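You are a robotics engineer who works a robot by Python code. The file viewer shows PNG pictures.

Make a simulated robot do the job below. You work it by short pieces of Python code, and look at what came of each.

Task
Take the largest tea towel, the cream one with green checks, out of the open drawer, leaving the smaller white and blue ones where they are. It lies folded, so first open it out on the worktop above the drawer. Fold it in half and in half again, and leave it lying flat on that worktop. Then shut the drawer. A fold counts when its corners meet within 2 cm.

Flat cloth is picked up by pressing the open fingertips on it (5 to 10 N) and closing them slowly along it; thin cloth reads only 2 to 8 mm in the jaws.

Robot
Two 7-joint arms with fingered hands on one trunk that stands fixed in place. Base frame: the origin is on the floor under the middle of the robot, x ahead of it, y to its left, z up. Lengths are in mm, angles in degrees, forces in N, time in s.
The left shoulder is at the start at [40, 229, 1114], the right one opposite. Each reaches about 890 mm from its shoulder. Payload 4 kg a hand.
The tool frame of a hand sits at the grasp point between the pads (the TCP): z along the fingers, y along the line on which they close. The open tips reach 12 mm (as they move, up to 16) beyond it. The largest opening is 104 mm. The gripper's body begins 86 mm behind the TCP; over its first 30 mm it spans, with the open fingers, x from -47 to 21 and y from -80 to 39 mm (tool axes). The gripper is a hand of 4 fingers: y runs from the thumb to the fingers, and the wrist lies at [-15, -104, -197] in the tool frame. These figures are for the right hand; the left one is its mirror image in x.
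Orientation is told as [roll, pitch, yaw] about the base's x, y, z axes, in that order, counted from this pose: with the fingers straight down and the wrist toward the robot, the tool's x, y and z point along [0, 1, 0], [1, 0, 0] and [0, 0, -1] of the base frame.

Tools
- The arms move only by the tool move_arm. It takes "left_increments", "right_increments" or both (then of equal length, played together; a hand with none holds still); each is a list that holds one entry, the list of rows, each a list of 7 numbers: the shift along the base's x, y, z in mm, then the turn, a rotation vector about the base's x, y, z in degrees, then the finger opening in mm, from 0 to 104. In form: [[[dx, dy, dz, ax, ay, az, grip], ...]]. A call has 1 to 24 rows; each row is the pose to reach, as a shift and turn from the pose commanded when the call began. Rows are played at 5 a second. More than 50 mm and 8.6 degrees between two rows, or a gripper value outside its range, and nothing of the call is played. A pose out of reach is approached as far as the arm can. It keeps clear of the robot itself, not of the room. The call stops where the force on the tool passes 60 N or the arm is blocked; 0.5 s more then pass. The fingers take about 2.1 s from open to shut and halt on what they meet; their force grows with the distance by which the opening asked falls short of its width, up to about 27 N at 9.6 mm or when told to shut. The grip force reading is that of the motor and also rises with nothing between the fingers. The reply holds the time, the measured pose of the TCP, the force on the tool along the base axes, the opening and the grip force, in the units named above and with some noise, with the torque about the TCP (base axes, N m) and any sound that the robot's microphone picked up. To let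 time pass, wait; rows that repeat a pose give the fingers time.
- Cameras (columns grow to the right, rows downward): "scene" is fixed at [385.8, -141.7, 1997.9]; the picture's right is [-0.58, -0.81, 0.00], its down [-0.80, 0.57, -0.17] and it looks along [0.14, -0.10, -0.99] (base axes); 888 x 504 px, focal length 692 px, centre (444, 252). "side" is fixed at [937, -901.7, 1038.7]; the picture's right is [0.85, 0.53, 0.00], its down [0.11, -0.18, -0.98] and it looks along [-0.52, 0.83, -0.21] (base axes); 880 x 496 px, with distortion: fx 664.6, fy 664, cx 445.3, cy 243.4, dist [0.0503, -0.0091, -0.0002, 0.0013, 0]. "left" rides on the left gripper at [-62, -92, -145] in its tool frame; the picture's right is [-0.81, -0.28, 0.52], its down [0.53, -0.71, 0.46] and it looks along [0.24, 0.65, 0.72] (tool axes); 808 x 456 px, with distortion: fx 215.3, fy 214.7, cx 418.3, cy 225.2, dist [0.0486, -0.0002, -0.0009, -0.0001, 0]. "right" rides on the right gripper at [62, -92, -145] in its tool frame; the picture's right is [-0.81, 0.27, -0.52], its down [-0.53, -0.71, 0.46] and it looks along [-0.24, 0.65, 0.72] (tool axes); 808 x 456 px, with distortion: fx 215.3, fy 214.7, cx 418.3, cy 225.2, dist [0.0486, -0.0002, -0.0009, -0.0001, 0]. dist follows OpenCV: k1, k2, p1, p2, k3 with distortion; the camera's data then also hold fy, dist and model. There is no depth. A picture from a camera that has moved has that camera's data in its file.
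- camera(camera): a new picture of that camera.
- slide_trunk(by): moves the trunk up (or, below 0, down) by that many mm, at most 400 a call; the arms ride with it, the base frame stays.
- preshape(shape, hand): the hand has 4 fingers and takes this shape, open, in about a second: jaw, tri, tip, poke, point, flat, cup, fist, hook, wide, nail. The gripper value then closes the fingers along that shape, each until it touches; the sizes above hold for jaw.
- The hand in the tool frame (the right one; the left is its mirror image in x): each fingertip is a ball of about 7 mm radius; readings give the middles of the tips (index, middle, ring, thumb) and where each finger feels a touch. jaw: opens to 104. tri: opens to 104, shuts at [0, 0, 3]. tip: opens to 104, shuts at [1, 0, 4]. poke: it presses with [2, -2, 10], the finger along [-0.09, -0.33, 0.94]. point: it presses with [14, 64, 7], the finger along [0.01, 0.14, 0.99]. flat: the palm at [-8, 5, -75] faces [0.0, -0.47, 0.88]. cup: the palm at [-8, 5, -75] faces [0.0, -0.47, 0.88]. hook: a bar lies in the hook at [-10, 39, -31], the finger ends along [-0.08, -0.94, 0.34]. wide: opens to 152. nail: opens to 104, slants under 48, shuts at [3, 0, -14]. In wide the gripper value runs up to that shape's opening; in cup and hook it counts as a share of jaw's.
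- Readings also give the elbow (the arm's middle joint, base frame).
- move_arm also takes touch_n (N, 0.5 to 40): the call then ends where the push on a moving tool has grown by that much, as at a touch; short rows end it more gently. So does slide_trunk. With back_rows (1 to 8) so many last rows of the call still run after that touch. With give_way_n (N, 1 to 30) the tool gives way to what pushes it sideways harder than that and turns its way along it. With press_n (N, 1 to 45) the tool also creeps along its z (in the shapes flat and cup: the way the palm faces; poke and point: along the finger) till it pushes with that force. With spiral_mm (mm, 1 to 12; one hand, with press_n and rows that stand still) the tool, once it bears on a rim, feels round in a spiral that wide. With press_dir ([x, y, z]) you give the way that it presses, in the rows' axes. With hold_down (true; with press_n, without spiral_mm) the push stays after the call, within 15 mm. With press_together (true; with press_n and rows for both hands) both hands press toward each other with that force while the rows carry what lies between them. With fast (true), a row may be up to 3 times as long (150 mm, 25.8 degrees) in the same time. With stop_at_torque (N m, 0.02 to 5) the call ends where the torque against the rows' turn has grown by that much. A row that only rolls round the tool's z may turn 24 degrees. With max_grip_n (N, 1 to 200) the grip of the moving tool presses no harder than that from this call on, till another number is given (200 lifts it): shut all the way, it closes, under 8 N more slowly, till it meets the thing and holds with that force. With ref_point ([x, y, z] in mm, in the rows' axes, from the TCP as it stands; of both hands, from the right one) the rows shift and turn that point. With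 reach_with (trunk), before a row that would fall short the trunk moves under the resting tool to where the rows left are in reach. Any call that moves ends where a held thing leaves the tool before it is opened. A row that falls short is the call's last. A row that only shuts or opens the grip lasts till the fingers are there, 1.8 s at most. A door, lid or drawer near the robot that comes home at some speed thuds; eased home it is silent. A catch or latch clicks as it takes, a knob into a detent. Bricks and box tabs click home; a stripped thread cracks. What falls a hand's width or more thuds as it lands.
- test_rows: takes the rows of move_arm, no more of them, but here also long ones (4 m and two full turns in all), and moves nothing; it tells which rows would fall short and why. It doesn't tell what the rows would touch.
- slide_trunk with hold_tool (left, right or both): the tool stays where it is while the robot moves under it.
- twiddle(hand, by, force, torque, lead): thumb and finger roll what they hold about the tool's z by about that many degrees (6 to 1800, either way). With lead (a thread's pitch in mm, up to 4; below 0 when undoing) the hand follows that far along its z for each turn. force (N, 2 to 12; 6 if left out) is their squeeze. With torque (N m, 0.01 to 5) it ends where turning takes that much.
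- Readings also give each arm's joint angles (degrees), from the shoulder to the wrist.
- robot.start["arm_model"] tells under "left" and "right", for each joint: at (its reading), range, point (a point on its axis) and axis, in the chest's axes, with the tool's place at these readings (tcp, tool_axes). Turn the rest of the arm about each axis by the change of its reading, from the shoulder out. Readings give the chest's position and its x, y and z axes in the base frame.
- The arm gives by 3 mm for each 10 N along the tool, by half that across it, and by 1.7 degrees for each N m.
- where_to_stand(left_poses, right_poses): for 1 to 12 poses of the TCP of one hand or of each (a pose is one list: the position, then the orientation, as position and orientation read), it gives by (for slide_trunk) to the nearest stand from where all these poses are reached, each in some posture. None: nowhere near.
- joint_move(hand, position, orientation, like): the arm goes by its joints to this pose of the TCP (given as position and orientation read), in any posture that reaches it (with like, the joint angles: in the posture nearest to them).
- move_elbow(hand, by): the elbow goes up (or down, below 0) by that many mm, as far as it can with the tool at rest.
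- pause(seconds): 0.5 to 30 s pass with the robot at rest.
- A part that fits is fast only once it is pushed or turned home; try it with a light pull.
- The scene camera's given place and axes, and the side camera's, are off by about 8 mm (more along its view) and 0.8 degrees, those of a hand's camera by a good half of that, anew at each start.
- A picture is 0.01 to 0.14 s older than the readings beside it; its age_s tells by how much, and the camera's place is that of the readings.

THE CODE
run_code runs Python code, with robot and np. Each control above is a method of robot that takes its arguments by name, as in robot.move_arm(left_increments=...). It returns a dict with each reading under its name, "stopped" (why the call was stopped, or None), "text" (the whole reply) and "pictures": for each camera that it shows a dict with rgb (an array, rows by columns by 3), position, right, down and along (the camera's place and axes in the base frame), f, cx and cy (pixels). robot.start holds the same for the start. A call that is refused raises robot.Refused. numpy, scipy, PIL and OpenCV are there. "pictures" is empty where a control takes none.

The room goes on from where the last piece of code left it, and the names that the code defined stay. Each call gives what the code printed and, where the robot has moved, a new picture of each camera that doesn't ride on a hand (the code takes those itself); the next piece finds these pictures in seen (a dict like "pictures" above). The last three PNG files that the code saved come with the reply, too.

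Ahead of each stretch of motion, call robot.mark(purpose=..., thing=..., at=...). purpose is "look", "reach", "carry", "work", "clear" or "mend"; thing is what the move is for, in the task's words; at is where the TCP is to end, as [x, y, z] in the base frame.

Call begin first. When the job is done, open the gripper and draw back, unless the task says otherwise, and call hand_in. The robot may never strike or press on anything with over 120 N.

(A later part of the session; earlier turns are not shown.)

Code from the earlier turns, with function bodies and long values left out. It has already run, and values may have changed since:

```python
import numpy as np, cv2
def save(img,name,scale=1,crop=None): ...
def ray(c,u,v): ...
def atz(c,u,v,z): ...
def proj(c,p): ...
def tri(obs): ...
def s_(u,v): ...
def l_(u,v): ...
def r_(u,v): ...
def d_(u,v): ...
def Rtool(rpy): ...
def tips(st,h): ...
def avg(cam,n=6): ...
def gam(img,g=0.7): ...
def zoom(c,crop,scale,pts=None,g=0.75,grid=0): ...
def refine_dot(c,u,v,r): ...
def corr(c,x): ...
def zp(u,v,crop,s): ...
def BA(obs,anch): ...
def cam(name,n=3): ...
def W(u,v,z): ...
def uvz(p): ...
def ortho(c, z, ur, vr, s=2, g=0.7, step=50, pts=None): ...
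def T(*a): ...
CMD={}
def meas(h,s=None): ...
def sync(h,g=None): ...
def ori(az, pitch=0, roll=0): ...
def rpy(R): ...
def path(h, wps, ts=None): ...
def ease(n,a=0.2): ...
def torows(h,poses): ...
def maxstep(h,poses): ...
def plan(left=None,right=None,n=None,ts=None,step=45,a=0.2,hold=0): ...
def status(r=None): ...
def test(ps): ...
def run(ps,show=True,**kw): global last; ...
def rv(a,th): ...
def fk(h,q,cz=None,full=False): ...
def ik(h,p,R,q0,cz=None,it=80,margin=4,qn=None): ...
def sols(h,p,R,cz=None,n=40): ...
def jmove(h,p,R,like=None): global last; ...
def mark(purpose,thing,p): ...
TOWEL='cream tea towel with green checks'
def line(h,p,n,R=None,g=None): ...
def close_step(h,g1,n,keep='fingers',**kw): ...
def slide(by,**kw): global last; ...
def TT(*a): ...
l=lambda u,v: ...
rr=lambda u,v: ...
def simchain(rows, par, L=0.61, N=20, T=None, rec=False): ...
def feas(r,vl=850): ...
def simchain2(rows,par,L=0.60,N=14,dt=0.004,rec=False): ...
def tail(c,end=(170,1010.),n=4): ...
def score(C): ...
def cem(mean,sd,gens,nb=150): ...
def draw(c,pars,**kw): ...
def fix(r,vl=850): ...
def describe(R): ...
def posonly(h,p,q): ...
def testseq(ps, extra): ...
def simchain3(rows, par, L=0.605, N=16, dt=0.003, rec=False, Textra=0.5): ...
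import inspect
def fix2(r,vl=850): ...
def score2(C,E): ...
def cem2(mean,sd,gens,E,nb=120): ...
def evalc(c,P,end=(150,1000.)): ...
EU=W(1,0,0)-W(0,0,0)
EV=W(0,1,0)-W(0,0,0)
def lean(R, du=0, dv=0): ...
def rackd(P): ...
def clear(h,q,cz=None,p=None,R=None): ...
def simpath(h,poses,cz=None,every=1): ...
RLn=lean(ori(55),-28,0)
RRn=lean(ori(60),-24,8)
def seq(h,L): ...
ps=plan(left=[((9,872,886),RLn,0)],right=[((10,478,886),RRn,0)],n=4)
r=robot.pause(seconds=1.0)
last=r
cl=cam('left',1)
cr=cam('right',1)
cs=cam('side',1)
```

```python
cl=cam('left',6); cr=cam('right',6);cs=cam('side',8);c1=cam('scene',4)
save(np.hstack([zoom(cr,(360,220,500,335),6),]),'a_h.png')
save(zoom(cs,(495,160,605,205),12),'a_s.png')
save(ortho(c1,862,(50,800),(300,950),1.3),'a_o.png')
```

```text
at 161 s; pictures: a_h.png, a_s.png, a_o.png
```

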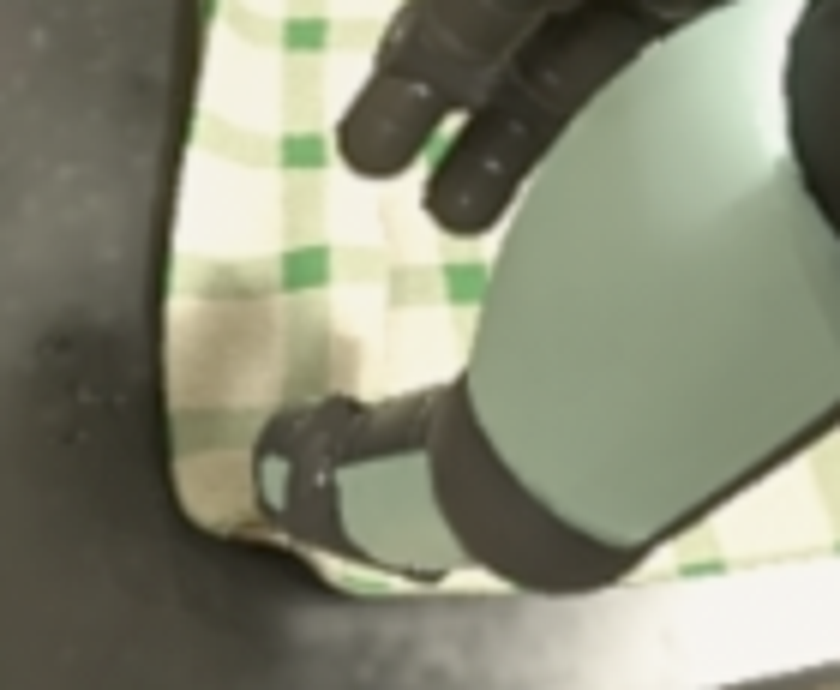

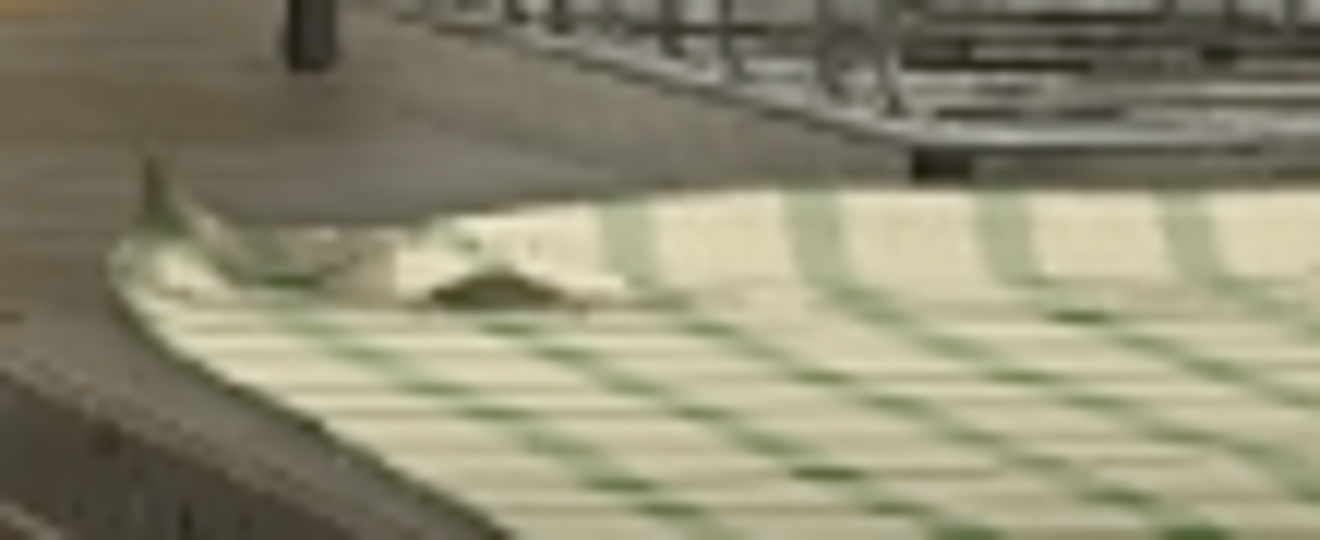

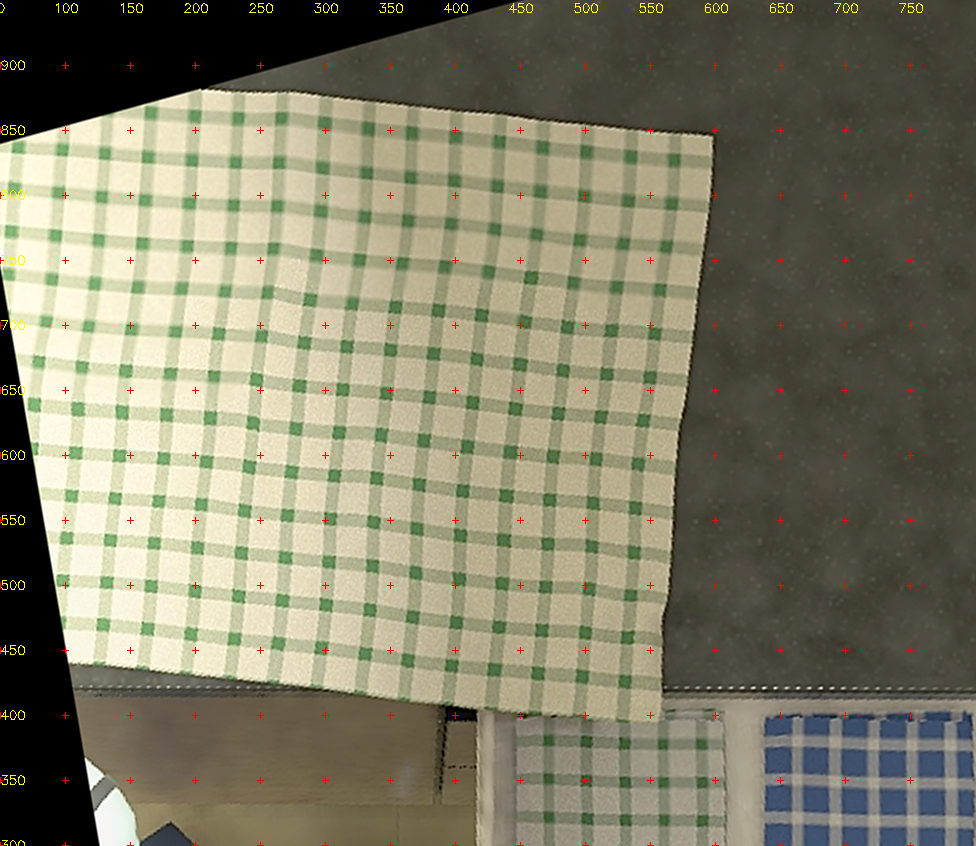

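```python
def chk(h,L,cz):
    q=np.array(last[h+'_joint angles'],float);d=fk(h,q)[0]-meas(h)[0]
    for p,R in L:
        q,e=ik(h,W(*p)+d,R,q,cz);print(h,p,round(e,1),q.round(0),*clear(h,q,cz,W(*p),R))
for cz in (1200,1160):
    print(cz)
    chk('left',[((200,830,950),ori(56,12)),((355,798,875),ori(51,25)),((425,808,875),ori(47,37)),((250,830,950),ori(56,12)),((70,700,880),lean(ori(60),-15)),((70,890,880),lean(ori(60),-15)),((50,865,875),ori(50,0)),((50,865,875),ori(70,0))],cz)
    chk('right',[((300,476,960),ori(60,12,8)),((521,476,875),ori(58,12,5)),((630,505,875),ori(56,22,5)),((300,476,960),ori(70,8,4)),((120,450,880),ori(90,0)),((30,440,880),ori(90,0))],cz)
```

```text
1200
left (200, 830, 950) 0.0 [ 54.  45. -36.  71.  39. -58.  23.] ('bulb', 43) ('h5', 91) {'elbow': 74, 'fore1': 54, 'bulb': 43, 'wrist': 144} [-138.  511. 1068.]
left (355, 798, 875) 0.2 [ 53.  25. -40.  54.  16. -35.  34.] ('fore1', 59) ('h5', 19) {'elbow': 87, 'fore1': 59, 'bulb': 88, 'wrist': 212} [ -32.  474. 1027.]
left (425, 808, 875) 0.1 [ 60.  12. -35.  26.  -2.  -9.  39.] ('fore1', 126) ('h5', 21) {'elbow': 138, 'fore1': 126, 'bulb': 143, 'wrist': 256} [  49.  447. 1051.]
left (250, 830, 950) 0.1 [ 61.  40. -45.  63.  39. -56.  27.] ('fore1', 66) ('h5', 91) {'elbow': 83, 'fore1': 66, 'bulb': 73, 'wrist': 182} [ -96.  517. 1086.]
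left (70, 700, 880) 0.1 [ 43.  63. -47. 101.  42. -80.  42.] ('bulb', 25) ('h5', 25) {'elbow': 97, 'fore1': 74, 'bulb': 25, 'wrist': 85} [-246.  498. 1088.]
left (70, 890, 880) 0.0 [ 65.  43. -47.  39.  45. -62.   3.] ('bulb', 28) ('h5', 25) {'elbow': 94, 'fore1': 68, 'bulb': 28, 'wrist': 85} [-105.  524. 1107.]
left (50, 865, 875) 0.2 [ 51.  55. -37.  55.  66. -55.  -7.] ('h0', 0) ('h5', 14) {'elbow': 84, 'fore1': 47, 'bulb': 8, 'wrist': 37} [-193.  511. 1083.]
left (50, 865, 875) 0.2 [ 50.  55. -40.  62.  49. -58.  25.] ('bulb', 8) ('h5', 14) {'elbow': 83, 'fore1': 47, 'bulb': 8, 'wrist': 42} [-196.  510. 1080.]
right (300, 476, 960) 0.0 [ 71.  10. -81. 101.  27. -78.  78.] ('cam', 312) ('h5', 97) {'elbow': 669, 'fore1': 585, 'bulb': 450, 'wrist': 377} [ 446.   75. 1092.]
right (521, 476, 875) 0.0 [ 69.  22. -82.  76.  34. -49.  59.] ('cam', 469) ('h5', 13) {'elbow': 735, 'fore1': 683, 'bulb': 568, 'wrist': 522} [ 481.   16. 1085.]
right (630, 505, 875) 0.1 [ 69.  17. -81.  52.  32. -29.  53.] ('cam', 549) ('h5', 15) {'elbow': 708, 'fore1': 687, 'bulb': 601, 'wrist': 594} [ 467.   40. 1084.]
right (300, 476, 960) 0.1 [ 74.  11. -81.  98.  37. -73.  65.] ('cam', 324) ('h5', 98) {'elbow': 675, 'fore1': 594, 'bulb': 460, 'wrist': 388} [ 452.   76. 1109.]
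right (120, 450, 880) 0.0 [ 69.  -6. -91.  95.  38. -73.  60.] ('h3', 177) ('h5', 19) {'elbow': 573, 'fore1': 483, 'bulb': 348, 'wrist': 275} [ 371.  135. 1076.]
right (30, 440, 880) 0.1 [ 66. -17. -94.  93.  34. -78.  66.] ('h3', 137) ('h5', 19) {'elbow': 511, 'fore1': 424, 'bulb': 301, 'wrist': 249} [ 309.  165. 1069.]
1160
left (200, 830, 950) 0.0 [ 57.  46. -35.  72.  40. -63.  23.] ('bulb', 36) ('h5', 91) {'elbow': 54, 'fore1': 37, 'bulb': 36, 'wrist': 144} [-135.  517. 1043.]
left (355, 798, 875) 0.1 [ 55.  27. -40.  58.  19. -40.  33.] ('fore1', 49) ('h5', 19) {'elbow': 72, 'fore1': 49, 'bulb': 85, 'wrist': 212} [-38. 483. 999.]
left (425, 808, 875) 0.2 [ 59.  16. -39.  38.   5. -18.  37.] ('fore1', 106) ('h5', 21) {'elbow': 107, 'fore1': 106, 'bulb': 136, 'wrist': 256} [  27.  460. 1010.]
left (250, 830, 950) 0.0 [ 64.  40. -42.  64.  39. -61.  25.] ('fore1', 46) ('h5', 91) {'elbow': 61, 'fore1': 46, 'bulb': 67, 'wrist': 182} [ -92.  520. 1058.]
left (70, 700, 880) 0.1 [ 45.  64. -43. 103.  44. -85.  40.] ('bulb', 13) ('h5', 25) {'elbow': 74, 'fore1': 54, 'bulb': 13, 'wrist': 85} [-245.  501. 1055.]
left (70, 890, 880) 0.3 [ 67.  44. -44.  42.  43. -68.   3.] ('bulb', 18) ('h5', 25) {'elbow': 69, 'fore1': 47, 'bulb': 18, 'wrist': 85} [-111.  527. 1078.]
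left (50, 865, 875) 0.1 [ 52.  55. -34.  58.  63. -61.  -6.] ('bulb', -3) ('h5', 14) {'elbow': 62, 'fore1': 26, 'bulb': -3, 'wrist': 37} [-195.  514. 1053.]
left (50, 865, 875) 0.1 [ 52.  56. -36.  64.  48. -64.  24.] ('bulb', -3) ('h5', 14) {'elbow': 62, 'fore1': 25, 'bulb': -3, 'wrist': 42} [-197.  513. 1049.]
right (300, 476, 960) 0.0 [ 74.  10. -77. 102.  31. -82.  76.] ('cam', 312) ('h5', 97) {'elbow': 662, 'fore1': 580, 'bulb': 447, 'wrist': 377} [ 447.   81. 1069.]
right (521, 476, 875) 0.0 [ 70.  22. -78.  79.  37. -53.  55.] ('cam', 469) ('h5', 13) {'elbow': 736, 'fore1': 684, 'bulb': 568, 'wrist': 522} [ 486.   15. 1056.]
right (630, 505, 875) 0.0 [ 71.  19. -77.  57.  35. -34.  49.] ('cam', 549) ('h5', 15) {'elbow': 715, 'fore1': 692, 'bulb': 604, 'wrist': 594} [ 476.   34. 1055.]
right (300, 476, 960) 0.1 [ 76.  10. -77.  99.  40. -77.  63.] ('cam', 324) ('h5', 98) {'elbow': 668, 'fore1': 588, 'bulb': 456, 'wrist': 388} [ 452.   81. 1084.]
right (120, 450, 880) 0.0 [ 71.  -6. -87.  98.  41. -77.  58.] ('h3', 177) ('h5', 19) {'elbow': 568, 'fore1': 479, 'bulb': 345, 'wrist': 275} [ 374.  140. 1052.]
right (30, 440, 880) 0.1 [ 70. -17. -90.  95.  37. -82.  66.] ('h3', 137) ('h5', 19) {'elbow': 504, 'fore1': 418, 'bulb': 297, 'wrist': 249} [ 311.  172. 1049.]
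at 161 s; pictures: none, as the robot has not moved
```

```python
mark('reach',TOWEL,(337,800,876))
ps=plan(left=[((150,840,995),ori(56,5),20),((337,800,1008),ori(51,23),0)],right=[((200,476,1000),ori(60,8,10),20),((518,476,1008),ori(58,12,5),0)])
test(ps);simpath('left',ps['left'],every=4)
r=run(ps)
if not r['stopped']:
    r=slide(-118)
```

```text
15 rows: every row is in reach
left fingertips at the last pose, as now bent (base frame): [[827.0, 327.0, 1015.0], [825.0, 343.0, 1015.0], [822.0, 359.0, 1019.0], [779.0, 327.0, 996.0]]
right fingertips at the last pose, as now bent (base frame): [[727.0, -17.0, 1010.0], [731.0, -33.0, 1009.0], [735.0, -50.0, 1011.0], [679.0, -33.0, 1000.0]]
0 [ 39. 865. 954.] 0.1 [ 60.  45. -45.  48.  38. -71.   1.] ('h5', 50) ('h5', 102) {'elbow': 157, 'fore1': 139, 'bulb': 100, 'wrist': 149} [-127.  519. 1177.]
4 [101. 851. 983.] 0.0 [ 55.  48. -38.  60.  44. -65.  10.] ('h5', 109) ('h5', 127) {'elbow': 150, 'fore1': 140, 'bulb': 111, 'wrist': 170} [-151.  515. 1167.]
8 [ 191.  831. 1000.] 0.0 [ 51.  44. -36.  67.  41. -56.  20.] ('bulb', 102) ('h5', 141) {'elbow': 136, 'fore1': 123, 'bulb': 102, 'wrist': 182} [-138.  507. 1146.]
12 [ 304.  807. 1008.] 0.0 [ 53.  33. -38.  64.  26. -47.  28.] ('fore1', 112) ('h5', 151) {'elbow': 131, 'fore1': 112, 'bulb': 120, 'wrist': 228} [ -74.  494. 1130.]
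14 [ 337.  800. 1008.] 0.3 [ 54.  29. -39.  61.  22. -44.  30.] ('fore1', 118) ('h5', 152) {'elbow': 133, 'fore1': 118, 'bulb': 133, 'wrist': 246} [ -51.  487. 1128.]
t 164.1 chest z 1287.8
left uvz [ 337.8  799.3 1008.3] rpy [0.1, -23.4, 6.6] F [-0.2 -0.2  0.3] w 0.0 gf 27.2 elbow [ -56.9  485.8 1126.4] q [53.8, 30.0, -39.0, 63.1, 20.3, -43.7, 32.1]
right uvz [ 520.1  476.6 1009.1] rpy [5.0, -12.3, 11.4] F [0.6 0.1 0.4] w 0.0 gf 27.0 elbow [ 487.1   13.7 1201.1] q [73.6, 23.0, -82.2, 80.7, 36.6, -53.1, 60.0]
t 166.0 chest z 1172.2
left uvz [337.  797.9 892.1] rpy [0.0, -23.4, 6.6] F [ 1.3 -0.   0. ] w 0.0 gf 27.0 elbow [ -57.6  487.5 1011.7] q [54.6, 30.5, -40.6, 62.7, 20.9, -43.2, 33.0]
right uvz [518.9 475.1 891.1] rpy [5.0, -12.3, 11.4] F [0.4 1.1 0.8] w 0.0 gf 27.2 elbow [ 488.9   13.7 1082.4] q [73.6, 23.0, -82.2, 80.5, 36.7, -52.9, 59.9]
at 166 s; pictures: scene, side
```

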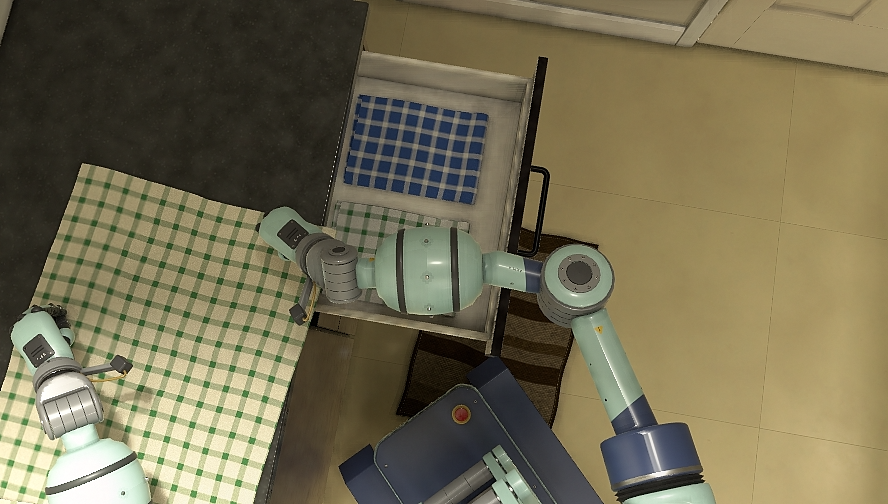

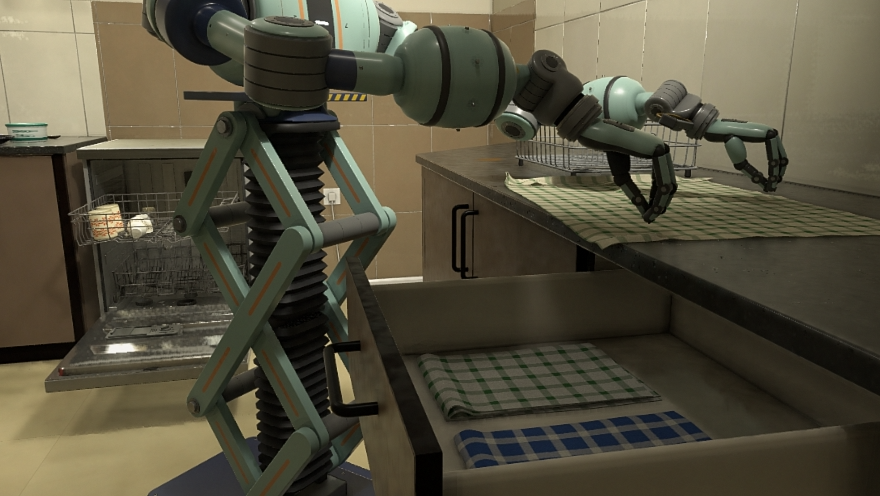

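```python
for u,pt in [(432,37),(426,37),(420,36)]:
    rr=robot.test_rows(left_increments=[torows('left',[(W(u,812,872),ori(47,pt),0)])]);print(u,pt,rr['text'].split('left fingertips')[0][:110])
    if 'every row' in rr['text']: break
uL=u
ps=plan(left=[((337,800,869),None,0)],right=[((518,476,869),None,0)],n=4,a=0.01)
r=run(ps,touch_n=2.5)
zl=uvz(CMD['left'][0])[2];zr=uvz(CMD['right'][0])[2]
ps=plan(left=[((uL,812,zl),ori(47,pt),0)],right=[((uL+208,505,zr),ori(56,22,5),0)],n=8)
ps={h:[tuple(CMD[h])]*2+p for h,p in ps.items()}
mark('work',TOWEL,(uL,812,873))
r=run(ps,press_n=3,press_dir=[0,0,-1])
c1=cam('scene',1)
save(ortho(c1,862,(50,800),(300,950),1.3),'a_o.png')
```

```text
432 37 left hand would fall short: row 1 (row 1: the arm is stretched; short by 7.0 mm and 1.0 degrees; the last pose
426 37 every row is in reach


STOPPED stopped in row 4 (right hand): the force on the tool changed by as much as was asked; the commanded pose now lies on the row's line, as far along as the tool got
t 169.9 chest z 1172.3
left uvz [337.3 798.9 874.6] rpy [0.0, -23.4, 6.6] F [-0.1  0.3  1. ] w 0.0 gf 27.3 elbow [ -54.2  486.  1006.6] q [53.3, 29.6, -40.4, 60.9, 19.7, -40.9, 33.4]
right uvz [517.9 476.9 871.6] rpy [4.9, -12.3, 11.4] F [-0.4  0.1 -0.5] w 0.0 gf 26.8 elbow [ 483.7   16.3 1072.7] q [71.6, 22.4, -82.2, 79.2, 34.7, -51.6, 60.3]
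t 172.4 chest z 1172.3
left uvz [422.3 813.3 869.7] rpy [0.5, -36.3, 1.7] F [-0.1  0.4  1. ] w 0.0 gf 27.1 elbow [  34.3  454.2 1025.8] q [60.1, 14.8, -37.6, 32.5, 5.9, -13.8, 34.4]
right uvz [633.6 504.4 871.6] rpy [5.2, -21.9, 9.8] F [-1.1  0.1  3.3] w 0.0 gf 27.1 elbow [ 472.7   33.5 1067.2] q [70.9, 18.6, -79.2, 55.1, 34.9, -30.7, 50.1]
at 172 s; pictures: scene, side, a_o.png
```

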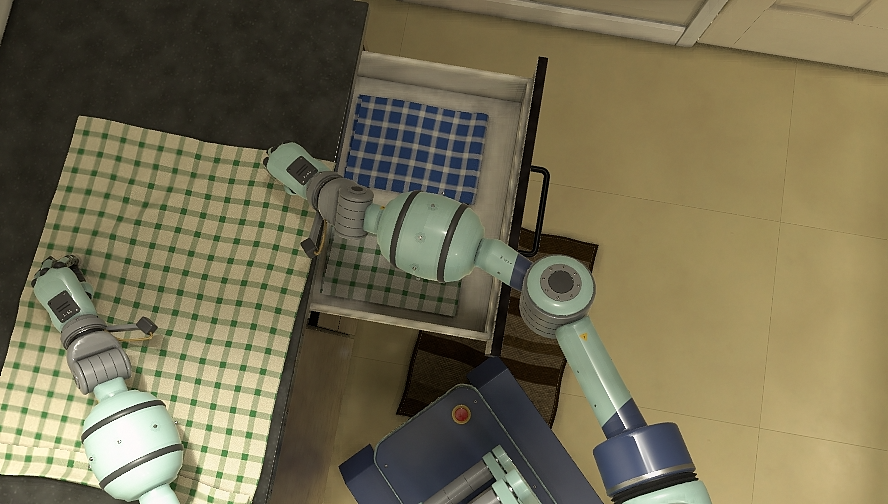

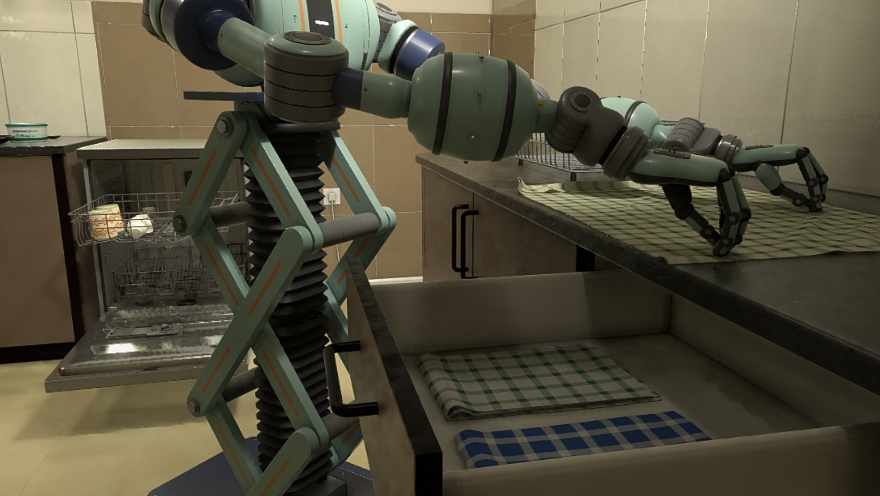

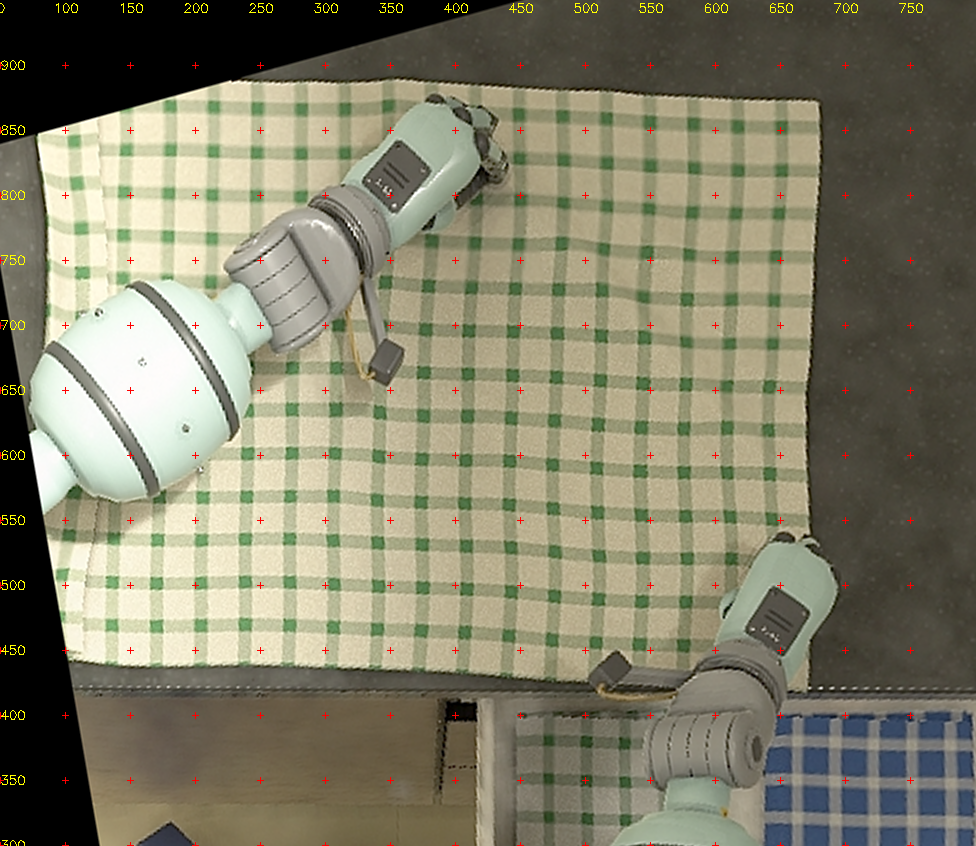

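```python
mark('reach',TOWEL,(105,452,880))
r=slide(112)
ps=plan(left=[((170,720,975),lean(ori(60),-8,5),0)],right=[((330,470,985),ori(70,10,4),16),((112,452,935),ori(88,2),30)])
test(ps);simpath('left',ps['left'],every=5);simpath('right',ps['right'],every=5)
r=run(ps)
cl=cam('left',1); cr=cam('right',1);cs=cam('side',1)
save(np.vstack([cl['rgb'],cr['rgb']]),'a_h.png')
```

```text
t 174.4 chest z 1283.8
left uvz [420.7 811.9 980.2] rpy [0.4, -36.1, 1.8] F [0.6 0.7 0.7] w 0.0 gf 26.9 elbow [  29.2  455.6 1132.4] q [59.2, 15.3, -36.7, 34.5, 5.5, -14.9, 34.2]
right uvz [634.  503.6 980.7] rpy [5.4, -21.8, 9.7] F [-0.8  0.3  0.7] w 0.0 gf 26.5 elbow [ 473.    31.2 1177.4] q [70.7, 18.8, -79.1, 55.7, 34.4, -31.1, 50.6]
14 rows: every row is in reach
left fingertips at the last pose, as now bent (base frame): [[632.0, 387.0, 971.0], [623.0, 402.0, 976.0], [622.0, 417.0, 981.0], [626.0, 392.0, 976.0]]
right fingertips at the last pose, as now bent (base frame): [[397.0, 248.0, 931.0], [409.0, 236.0, 931.0], [420.0, 224.0, 934.0], [400.0, 240.0, 933.0]]
0 [414. 810. 982.] 0.0 [ 59.  17. -38.  38.   8. -19.  33.] ('fore1', 144) ('h5', 128) {'elbow': 159, 'fore1': 144, 'bulb': 155, 'wrist': 265} [  23.  462. 1130.]
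5 [317. 774. 979.] 0.0 [ 49.  31. -37.  70.  15. -51.  34.] ('fore1', 99) ('h5', 124) {'elbow': 119, 'fore1': 99, 'bulb': 110, 'wrist': 229} [ -69.  480. 1101.]
10 [211. 735. 976.] 0.0 [ 44.  41. -35.  88.  24. -75.  35.] ('bulb', 95) ('h5', 121) {'elbow': 116, 'fore1': 105, 'bulb': 95, 'wrist': 204} [-135.  490. 1106.]
13 [170. 720. 975.] 0.1 [ 42.  45. -34.  92.  27. -83.  36.] ('bulb', 94) ('h5', 120) {'elbow': 118, 'fore1': 112, 'bulb': 94, 'wrist': 197} [-157.  492. 1111.]
0 [616. 502. 984.] 0.0 [ 71.  20. -79.  60.  35. -34.  51.] ('cam', 549) ('h5', 124) {'elbow': 741, 'fore1': 712, 'bulb': 618, 'wrist': 601} [ 479.   30. 1180.]
5 [414. 478. 985.] 0.0 [ 69.  20. -81.  91.  30. -58.  61.] ('cam', 407) ('h5', 124) {'elbow': 738, 'fore1': 667, 'bulb': 537, 'wrist': 471} [ 476.   27. 1166.]
10 [196. 458. 962.] 0.0 [ 67.   3. -88.  99.  31. -72.  64.] ('h3', 252) ('h5', 101) {'elbow': 637, 'fore1': 550, 'bulb': 415, 'wrist': 342} [ 410.  102. 1150.]
13 [112. 452. 935.] 0.3 [ 65.  -6. -92.  95.  31. -73.  62.] ('h3', 176) ('h5', 74) {'elbow': 581, 'fore1': 492, 'bulb': 360, 'wrist': 292} [ 361.  133. 1139.]
t 178.0 chest z 1284.8
left uvz [168.2 718.8 975.5] rpy [9.6, -0.7, 15.5] F [0.2 0.2 0. ] w 0.0 gf 26.7 elbow [-156.2  475.5 1090.6] q [37.6, 40.9, -26.7, 93.2, 22.2, -83.8, 32.3]
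right uvz [112.6 451.  934.1] rpy [0.0, -2.0, 42.9] F [-0.5 -0.2 -0.9] w 28.9 gf 0.0 elbow [ 355.   127.2 1132.3] q [63.8, -6.3, -92.9, 94.4, 29.2, -72.4, 62.7]
at 178 s; pictures: scene, side, a_h.png
```

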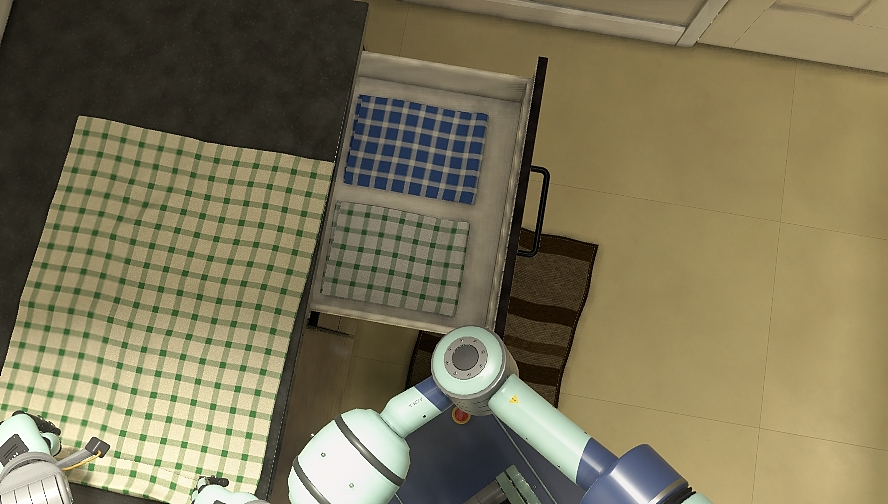

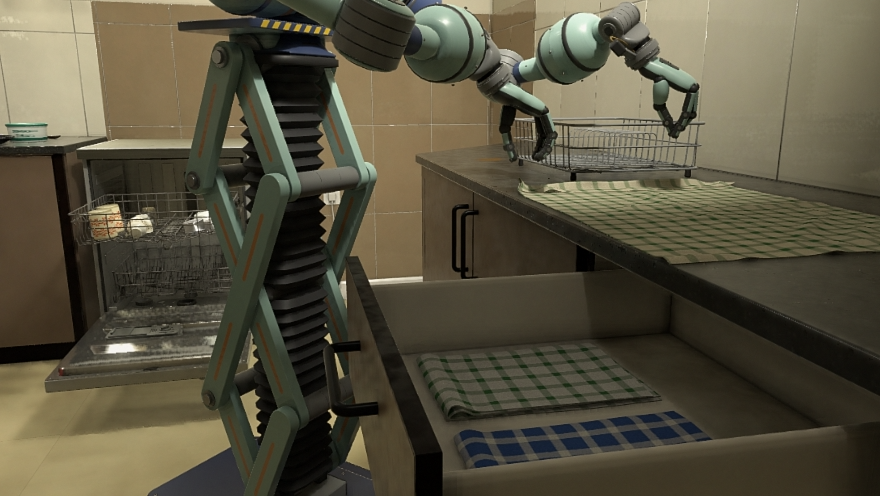

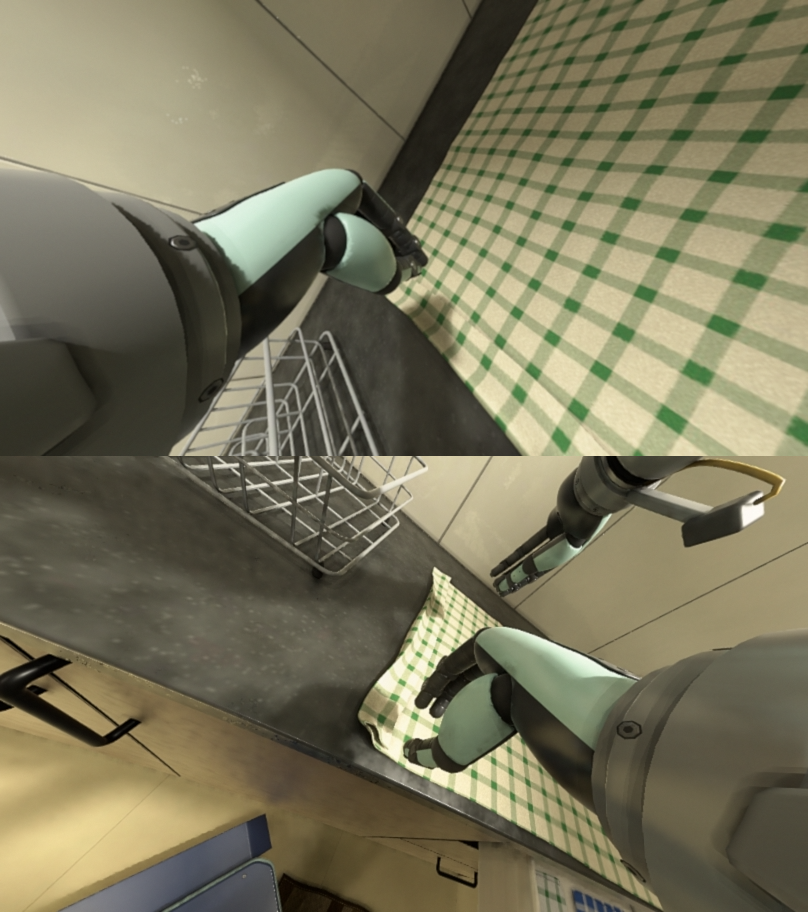

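```python
cr=cam('right',8);cs=cam('side',8);c1=cam('scene',4)
save(zoom(cr,(345,225,445,320),10),'a_h.png')
save(zoom(cs,(505,165,595,205),14),'a_s.png')
save(ortho(cr,863,(0,220),(400,620),4,step=20),'a_o.png')
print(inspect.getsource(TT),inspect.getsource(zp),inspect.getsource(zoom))
```

```text
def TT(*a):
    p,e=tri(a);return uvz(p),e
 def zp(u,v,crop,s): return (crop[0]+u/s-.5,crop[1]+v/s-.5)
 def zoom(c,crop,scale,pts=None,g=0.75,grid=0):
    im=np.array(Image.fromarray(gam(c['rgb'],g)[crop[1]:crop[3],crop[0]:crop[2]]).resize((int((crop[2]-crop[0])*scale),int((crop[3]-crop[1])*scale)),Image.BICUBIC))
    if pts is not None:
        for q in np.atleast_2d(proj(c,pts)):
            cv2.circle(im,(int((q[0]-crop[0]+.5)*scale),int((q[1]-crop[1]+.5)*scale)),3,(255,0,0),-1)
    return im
at 178 s; pictures: a_h.png, a_s.png, a_o.png
```

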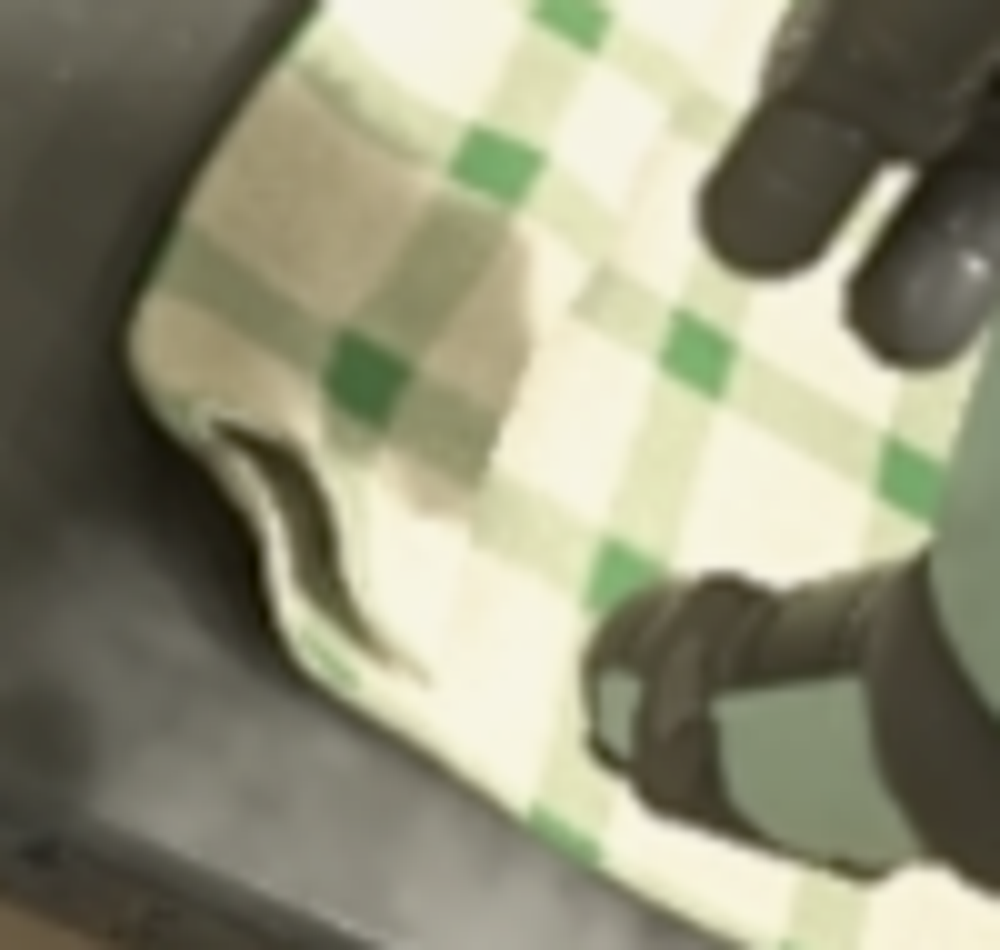

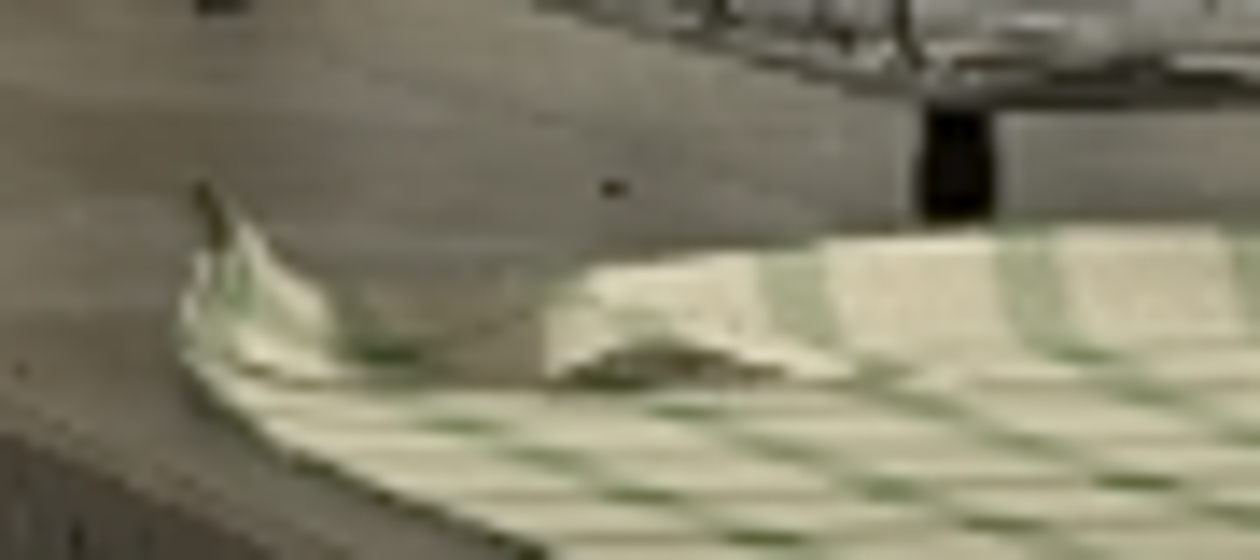

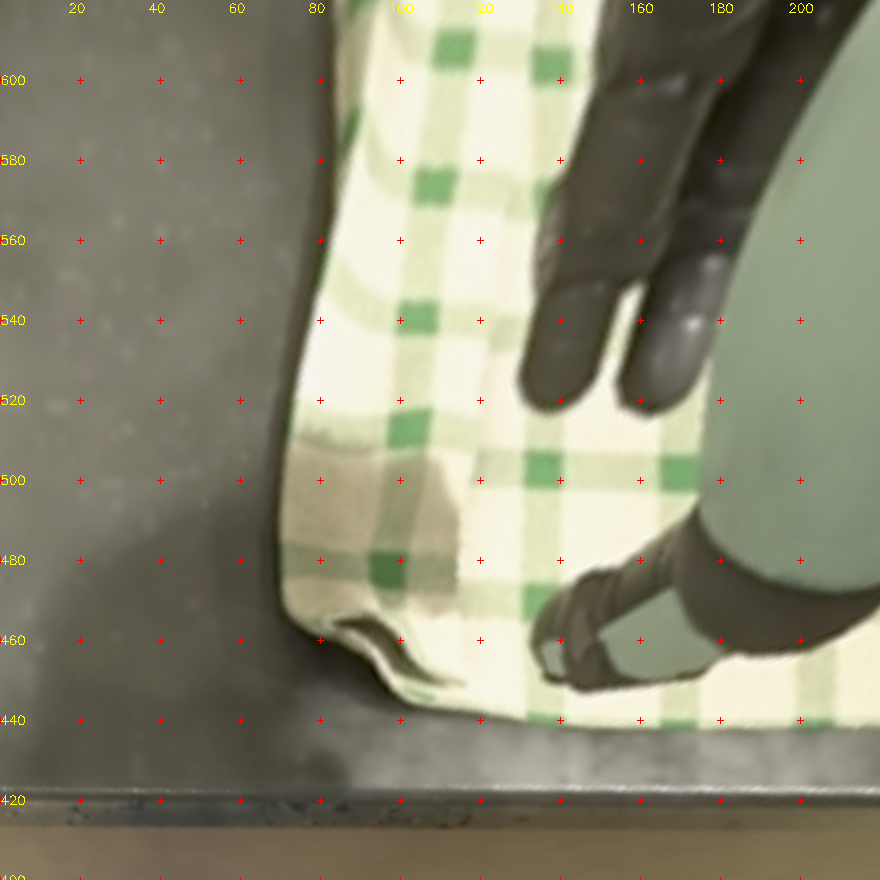

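```python
RS=ori(83,1.9,25)
def tcp_for(R,tool_pts,targets):
    # TCP (uv) so that the mean of the tool points lies over the mean of the targets
    o=np.mean([R@np.array(t,float) for t in tool_pts],0);T=np.mean(targets,0)
    return T-np.array([o@EU,o@EV])
pS=tcp_for(RS,[(-6,52,3),(0,-53,2)],[(107,495),(120,600)]);print(pS)
ps=plan(left=[((pS[0]+15,pS[1]+40,940),ori(78,1,20),70),((pS[0],pS[1],897),RS,90)],right=[((260,500,935),ori(84,2),30),((385,550,890),ori(80,2),30)],n=9)
test(ps);simpath('left',ps['left'],every=3)
mark('reach',TOWEL,(pS[0],pS[1],875))
r=run(ps)
print([uvz(t).round(1) for t in tips(last,'left')]);print(last['left_fingertips'])
cl=cam('left',1)
save(np.hstack([cl['rgb'],ortho(cl,864,(0,228),(450,678),2,step=20)]),'a_h.png')
```

```text
[111.9071903  548.11553998]
9 rows: every row is in reach
left fingertips at the last pose, as now bent (base frame): [[470.0, 310.0, 892.0], [457.0, 318.0, 901.0], [451.0, 331.0, 910.0], [463.0, 310.0, 898.0]]
right fingertips at the last pose, as now bent (base frame): [[676.0, 136.0, 886.0], [685.0, 122.0, 886.0], [696.0, 108.0, 890.0], [643.0, 106.0, 886.0]]
0 [166. 707. 975.] 0.0 [ 37.  41. -27.  95.  21. -87.  34.] ('bulb', 90) ('h5', 120) {'elbow': 114, 'fore1': 103, 'bulb': 90, 'wrist': 198} [-150.  475. 1086.]
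3 [142. 632. 960.] 0.0 [  32.   39.  -32.  108.   11. -103.   47.] ('bulb', 103) ('h5', 108) {'elbow': 117, 'fore1': 114, 'bulb': 103, 'wrist': 209} [-157.  457. 1064.]
6 [120. 570. 926.] 0.0 [  50.   48.  -69.  113.   23. -111.   80.] ('bulb', 123) ('h5', 78) {'elbow': 128, 'fore1': 133, 'bulb': 123, 'wrist': 227} [-158.  501. 1131.]
8 [112. 548. 897.] 0.0 [  59.   47.  -86.  112.   29. -111.   92.] ('h5', 121) ('h5', 51) {'elbow': 140, 'fore1': 136, 'bulb': 127, 'wrist': 232} [-137.  512. 1153.]
t 180.4 chest z 1284.7
left uvz [110.2 546.1 898.2] rpy [24.8, -2.2, 37.7] F [ 0.2  0.2 -0.3] w 46.2 gf 0.0 elbow [-147.9  386.   996.9] q [19.0, 28.4, -33.4, 112.8, -13.4, -116.2, 51.6]
right uvz [386.  550.1 888.7] rpy [0.2, -2.2, 35.3] F [ 0.2 -0.1  0.3] w 29.4 gf 0.0 elbow [ 392.7  119.  1159.3] q [68.0, -0.9, -86.7, 52.0, 52.4, -42.7, 27.9]
[array([118.1, 577.3, 892.6]), array([102.2, 579.2, 900.2]), array([ 89.2, 581. , 911.5]), array([103.6, 513.8, 893.8])]
[[-6.2, 31.7, 4.6], [11.5, 31.8, 4.5], [28.1, 32.4, -0.3], [0.8, -33.0, 3.8]]
at 181 s; pictures: scene, side, a_h.png
```

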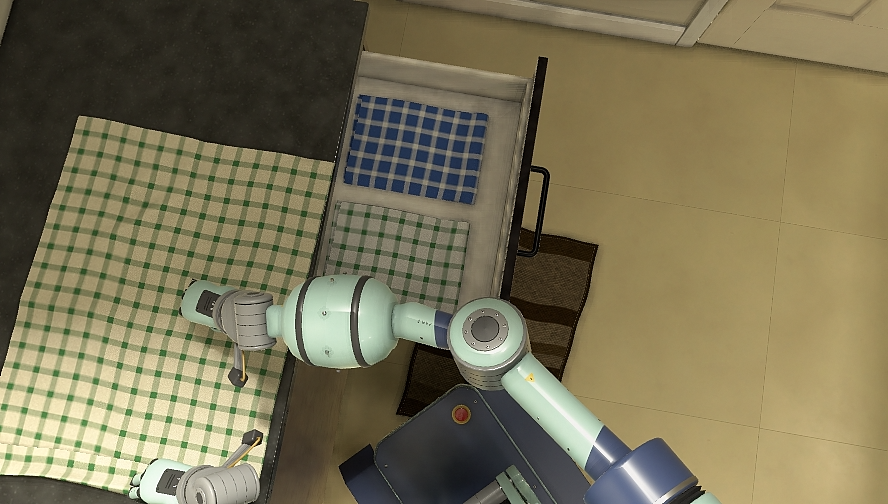

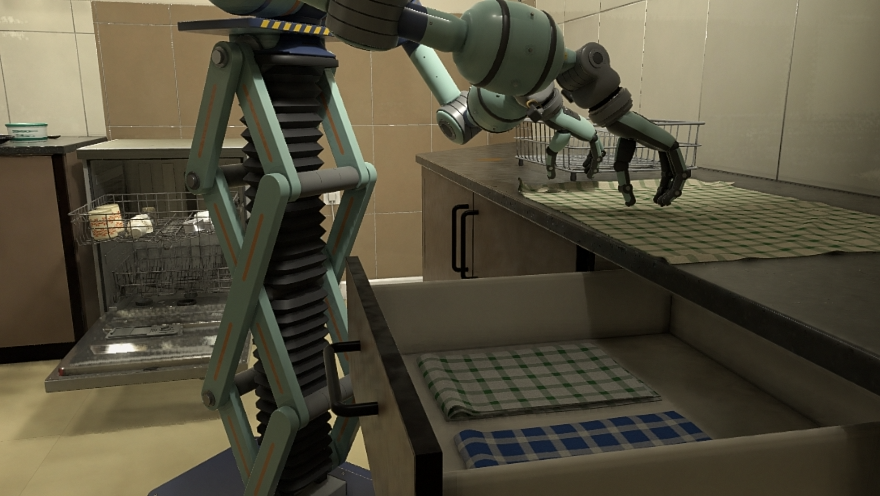

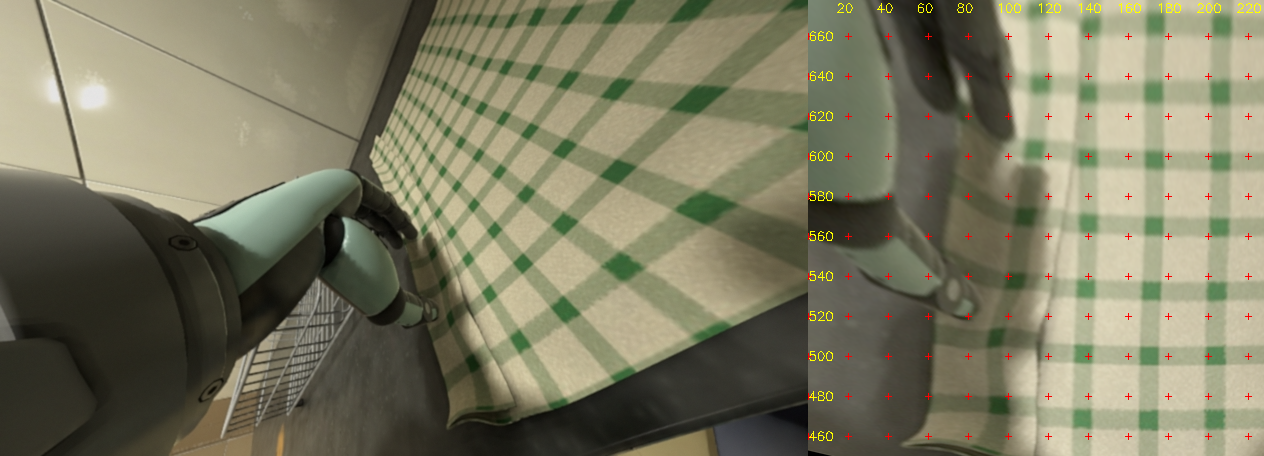

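```python
RS=ori(81,1.5,17)
pS=tcp_for(RS,[(-6,52,3),(0,-53,2)],[(107,495),(123,600)]);print(pS)
ps={'left':seq('left',[((*pS,885),RS,90),((*pS,872),RS,90),((pS[0]-42,pS[1],872),RS,90),((pS[0]-58,pS[1],895),RS,90),((pS[0]-55,pS[1]+10,930),ori(78,6,8),90)])}
test(ps)
```

```text
[112.95982232 548.26293337]
5 rows: every row is in reach
left fingertips at the last pose, as now bent (base frame): [[478.0, 378.0, 932.0], [468.0, 392.0, 934.0], [459.0, 405.0, 939.0], [390.0, 328.0, 923.0]]
at 181 s; pictures: scene, side
```

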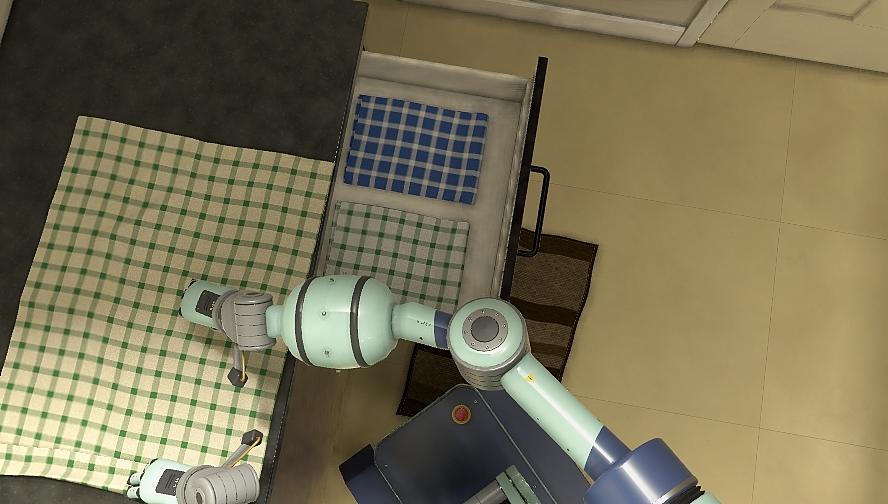

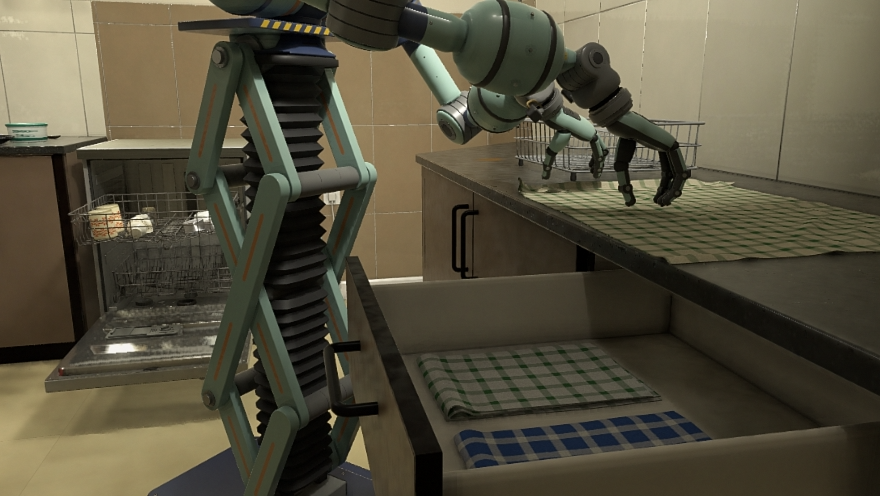

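```python
ps={'left':seq('left',[((pS[0],pS[1],891),ori(82,1.7,21),90),((*pS,884),RS,90)]),'right':seq('right',[((385,550,885),ori(80,2),30),((385,550,882),ori(80,2),30)])}
r=run(ps)
print([uvz(t).round(1) for t in tips(last,'left')])
ps=plan(left=[((*pS,870),None,90)],right=[((385,550,868),None,30)],n=3,a=0.01)
r=run(ps,touch_n=2.5)
print([uvz(t).round(1) for t in tips(last,'left')])
cl=cam('left',1)
save(np.hstack([cl['rgb'],ortho(cl,864,(0,228),(450,678),2,step=20)]),'a_h.png')
```

```text
t 181.8 chest z 1284.7
left uvz [111.7 546.3 884.3] rpy [17.1, -1.9, 36.2] F [-0.3  0.   0.3] w 91.8 gf 0.0 elbow [-178.7  376.   995.8] q [13.9, 30.1, -29.0, 115.9, -9.9, -108.3, 54.7]
right uvz [385.2 548.1 881. ] rpy [0.2, -2.2, 35.2] F [-0.5 -0.5  0.3] w 29.4 gf 0.0 elbow [ 387.3  119.7 1154.6] q [67.4, -1.5, -86.7, 50.6, 52.3, -41.9, 27.4]
[array([124.1, 597.8, 880.3]), array([108.5, 599.7, 885.1]), array([ 92.7, 601.9, 893. ]), array([102.9, 494.2, 879.6])]

STOPPED stopped in row 3 (right hand): the force on the tool changed by as much as was asked; the commanded pose now lies on the row's line, as far along as the tool got
t 183.0 chest z 1284.7
left uvz [110.9 547.1 877.1] rpy [17.3, -1.8, 36.1] F [ 0.7  0.1 -0.4] w 91.9 gf 0.0 elbow [-177.2  369.   993.8] q [13.4, 29.8, -29.2, 115.1, -10.4, -107.3, 55.1]
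right uvz [385.6 548.9 873.7] rpy [0.3, -2.0, 35.2] F [0.  1.  1.1] w 30.2 gf 0.0 elbow [ 383.5  119.1 1150.2] q [66.7, -2.2, -86.5, 49.0, 52.2, -41.0, 26.5]
[array([123.4, 598.6, 873. ]), array([107.8, 600.5, 877.8]), array([ 92.1, 602.7, 885.8]), array([102. , 495. , 872.5])]
at 183 s; pictures: scene, side, a_h.png
```

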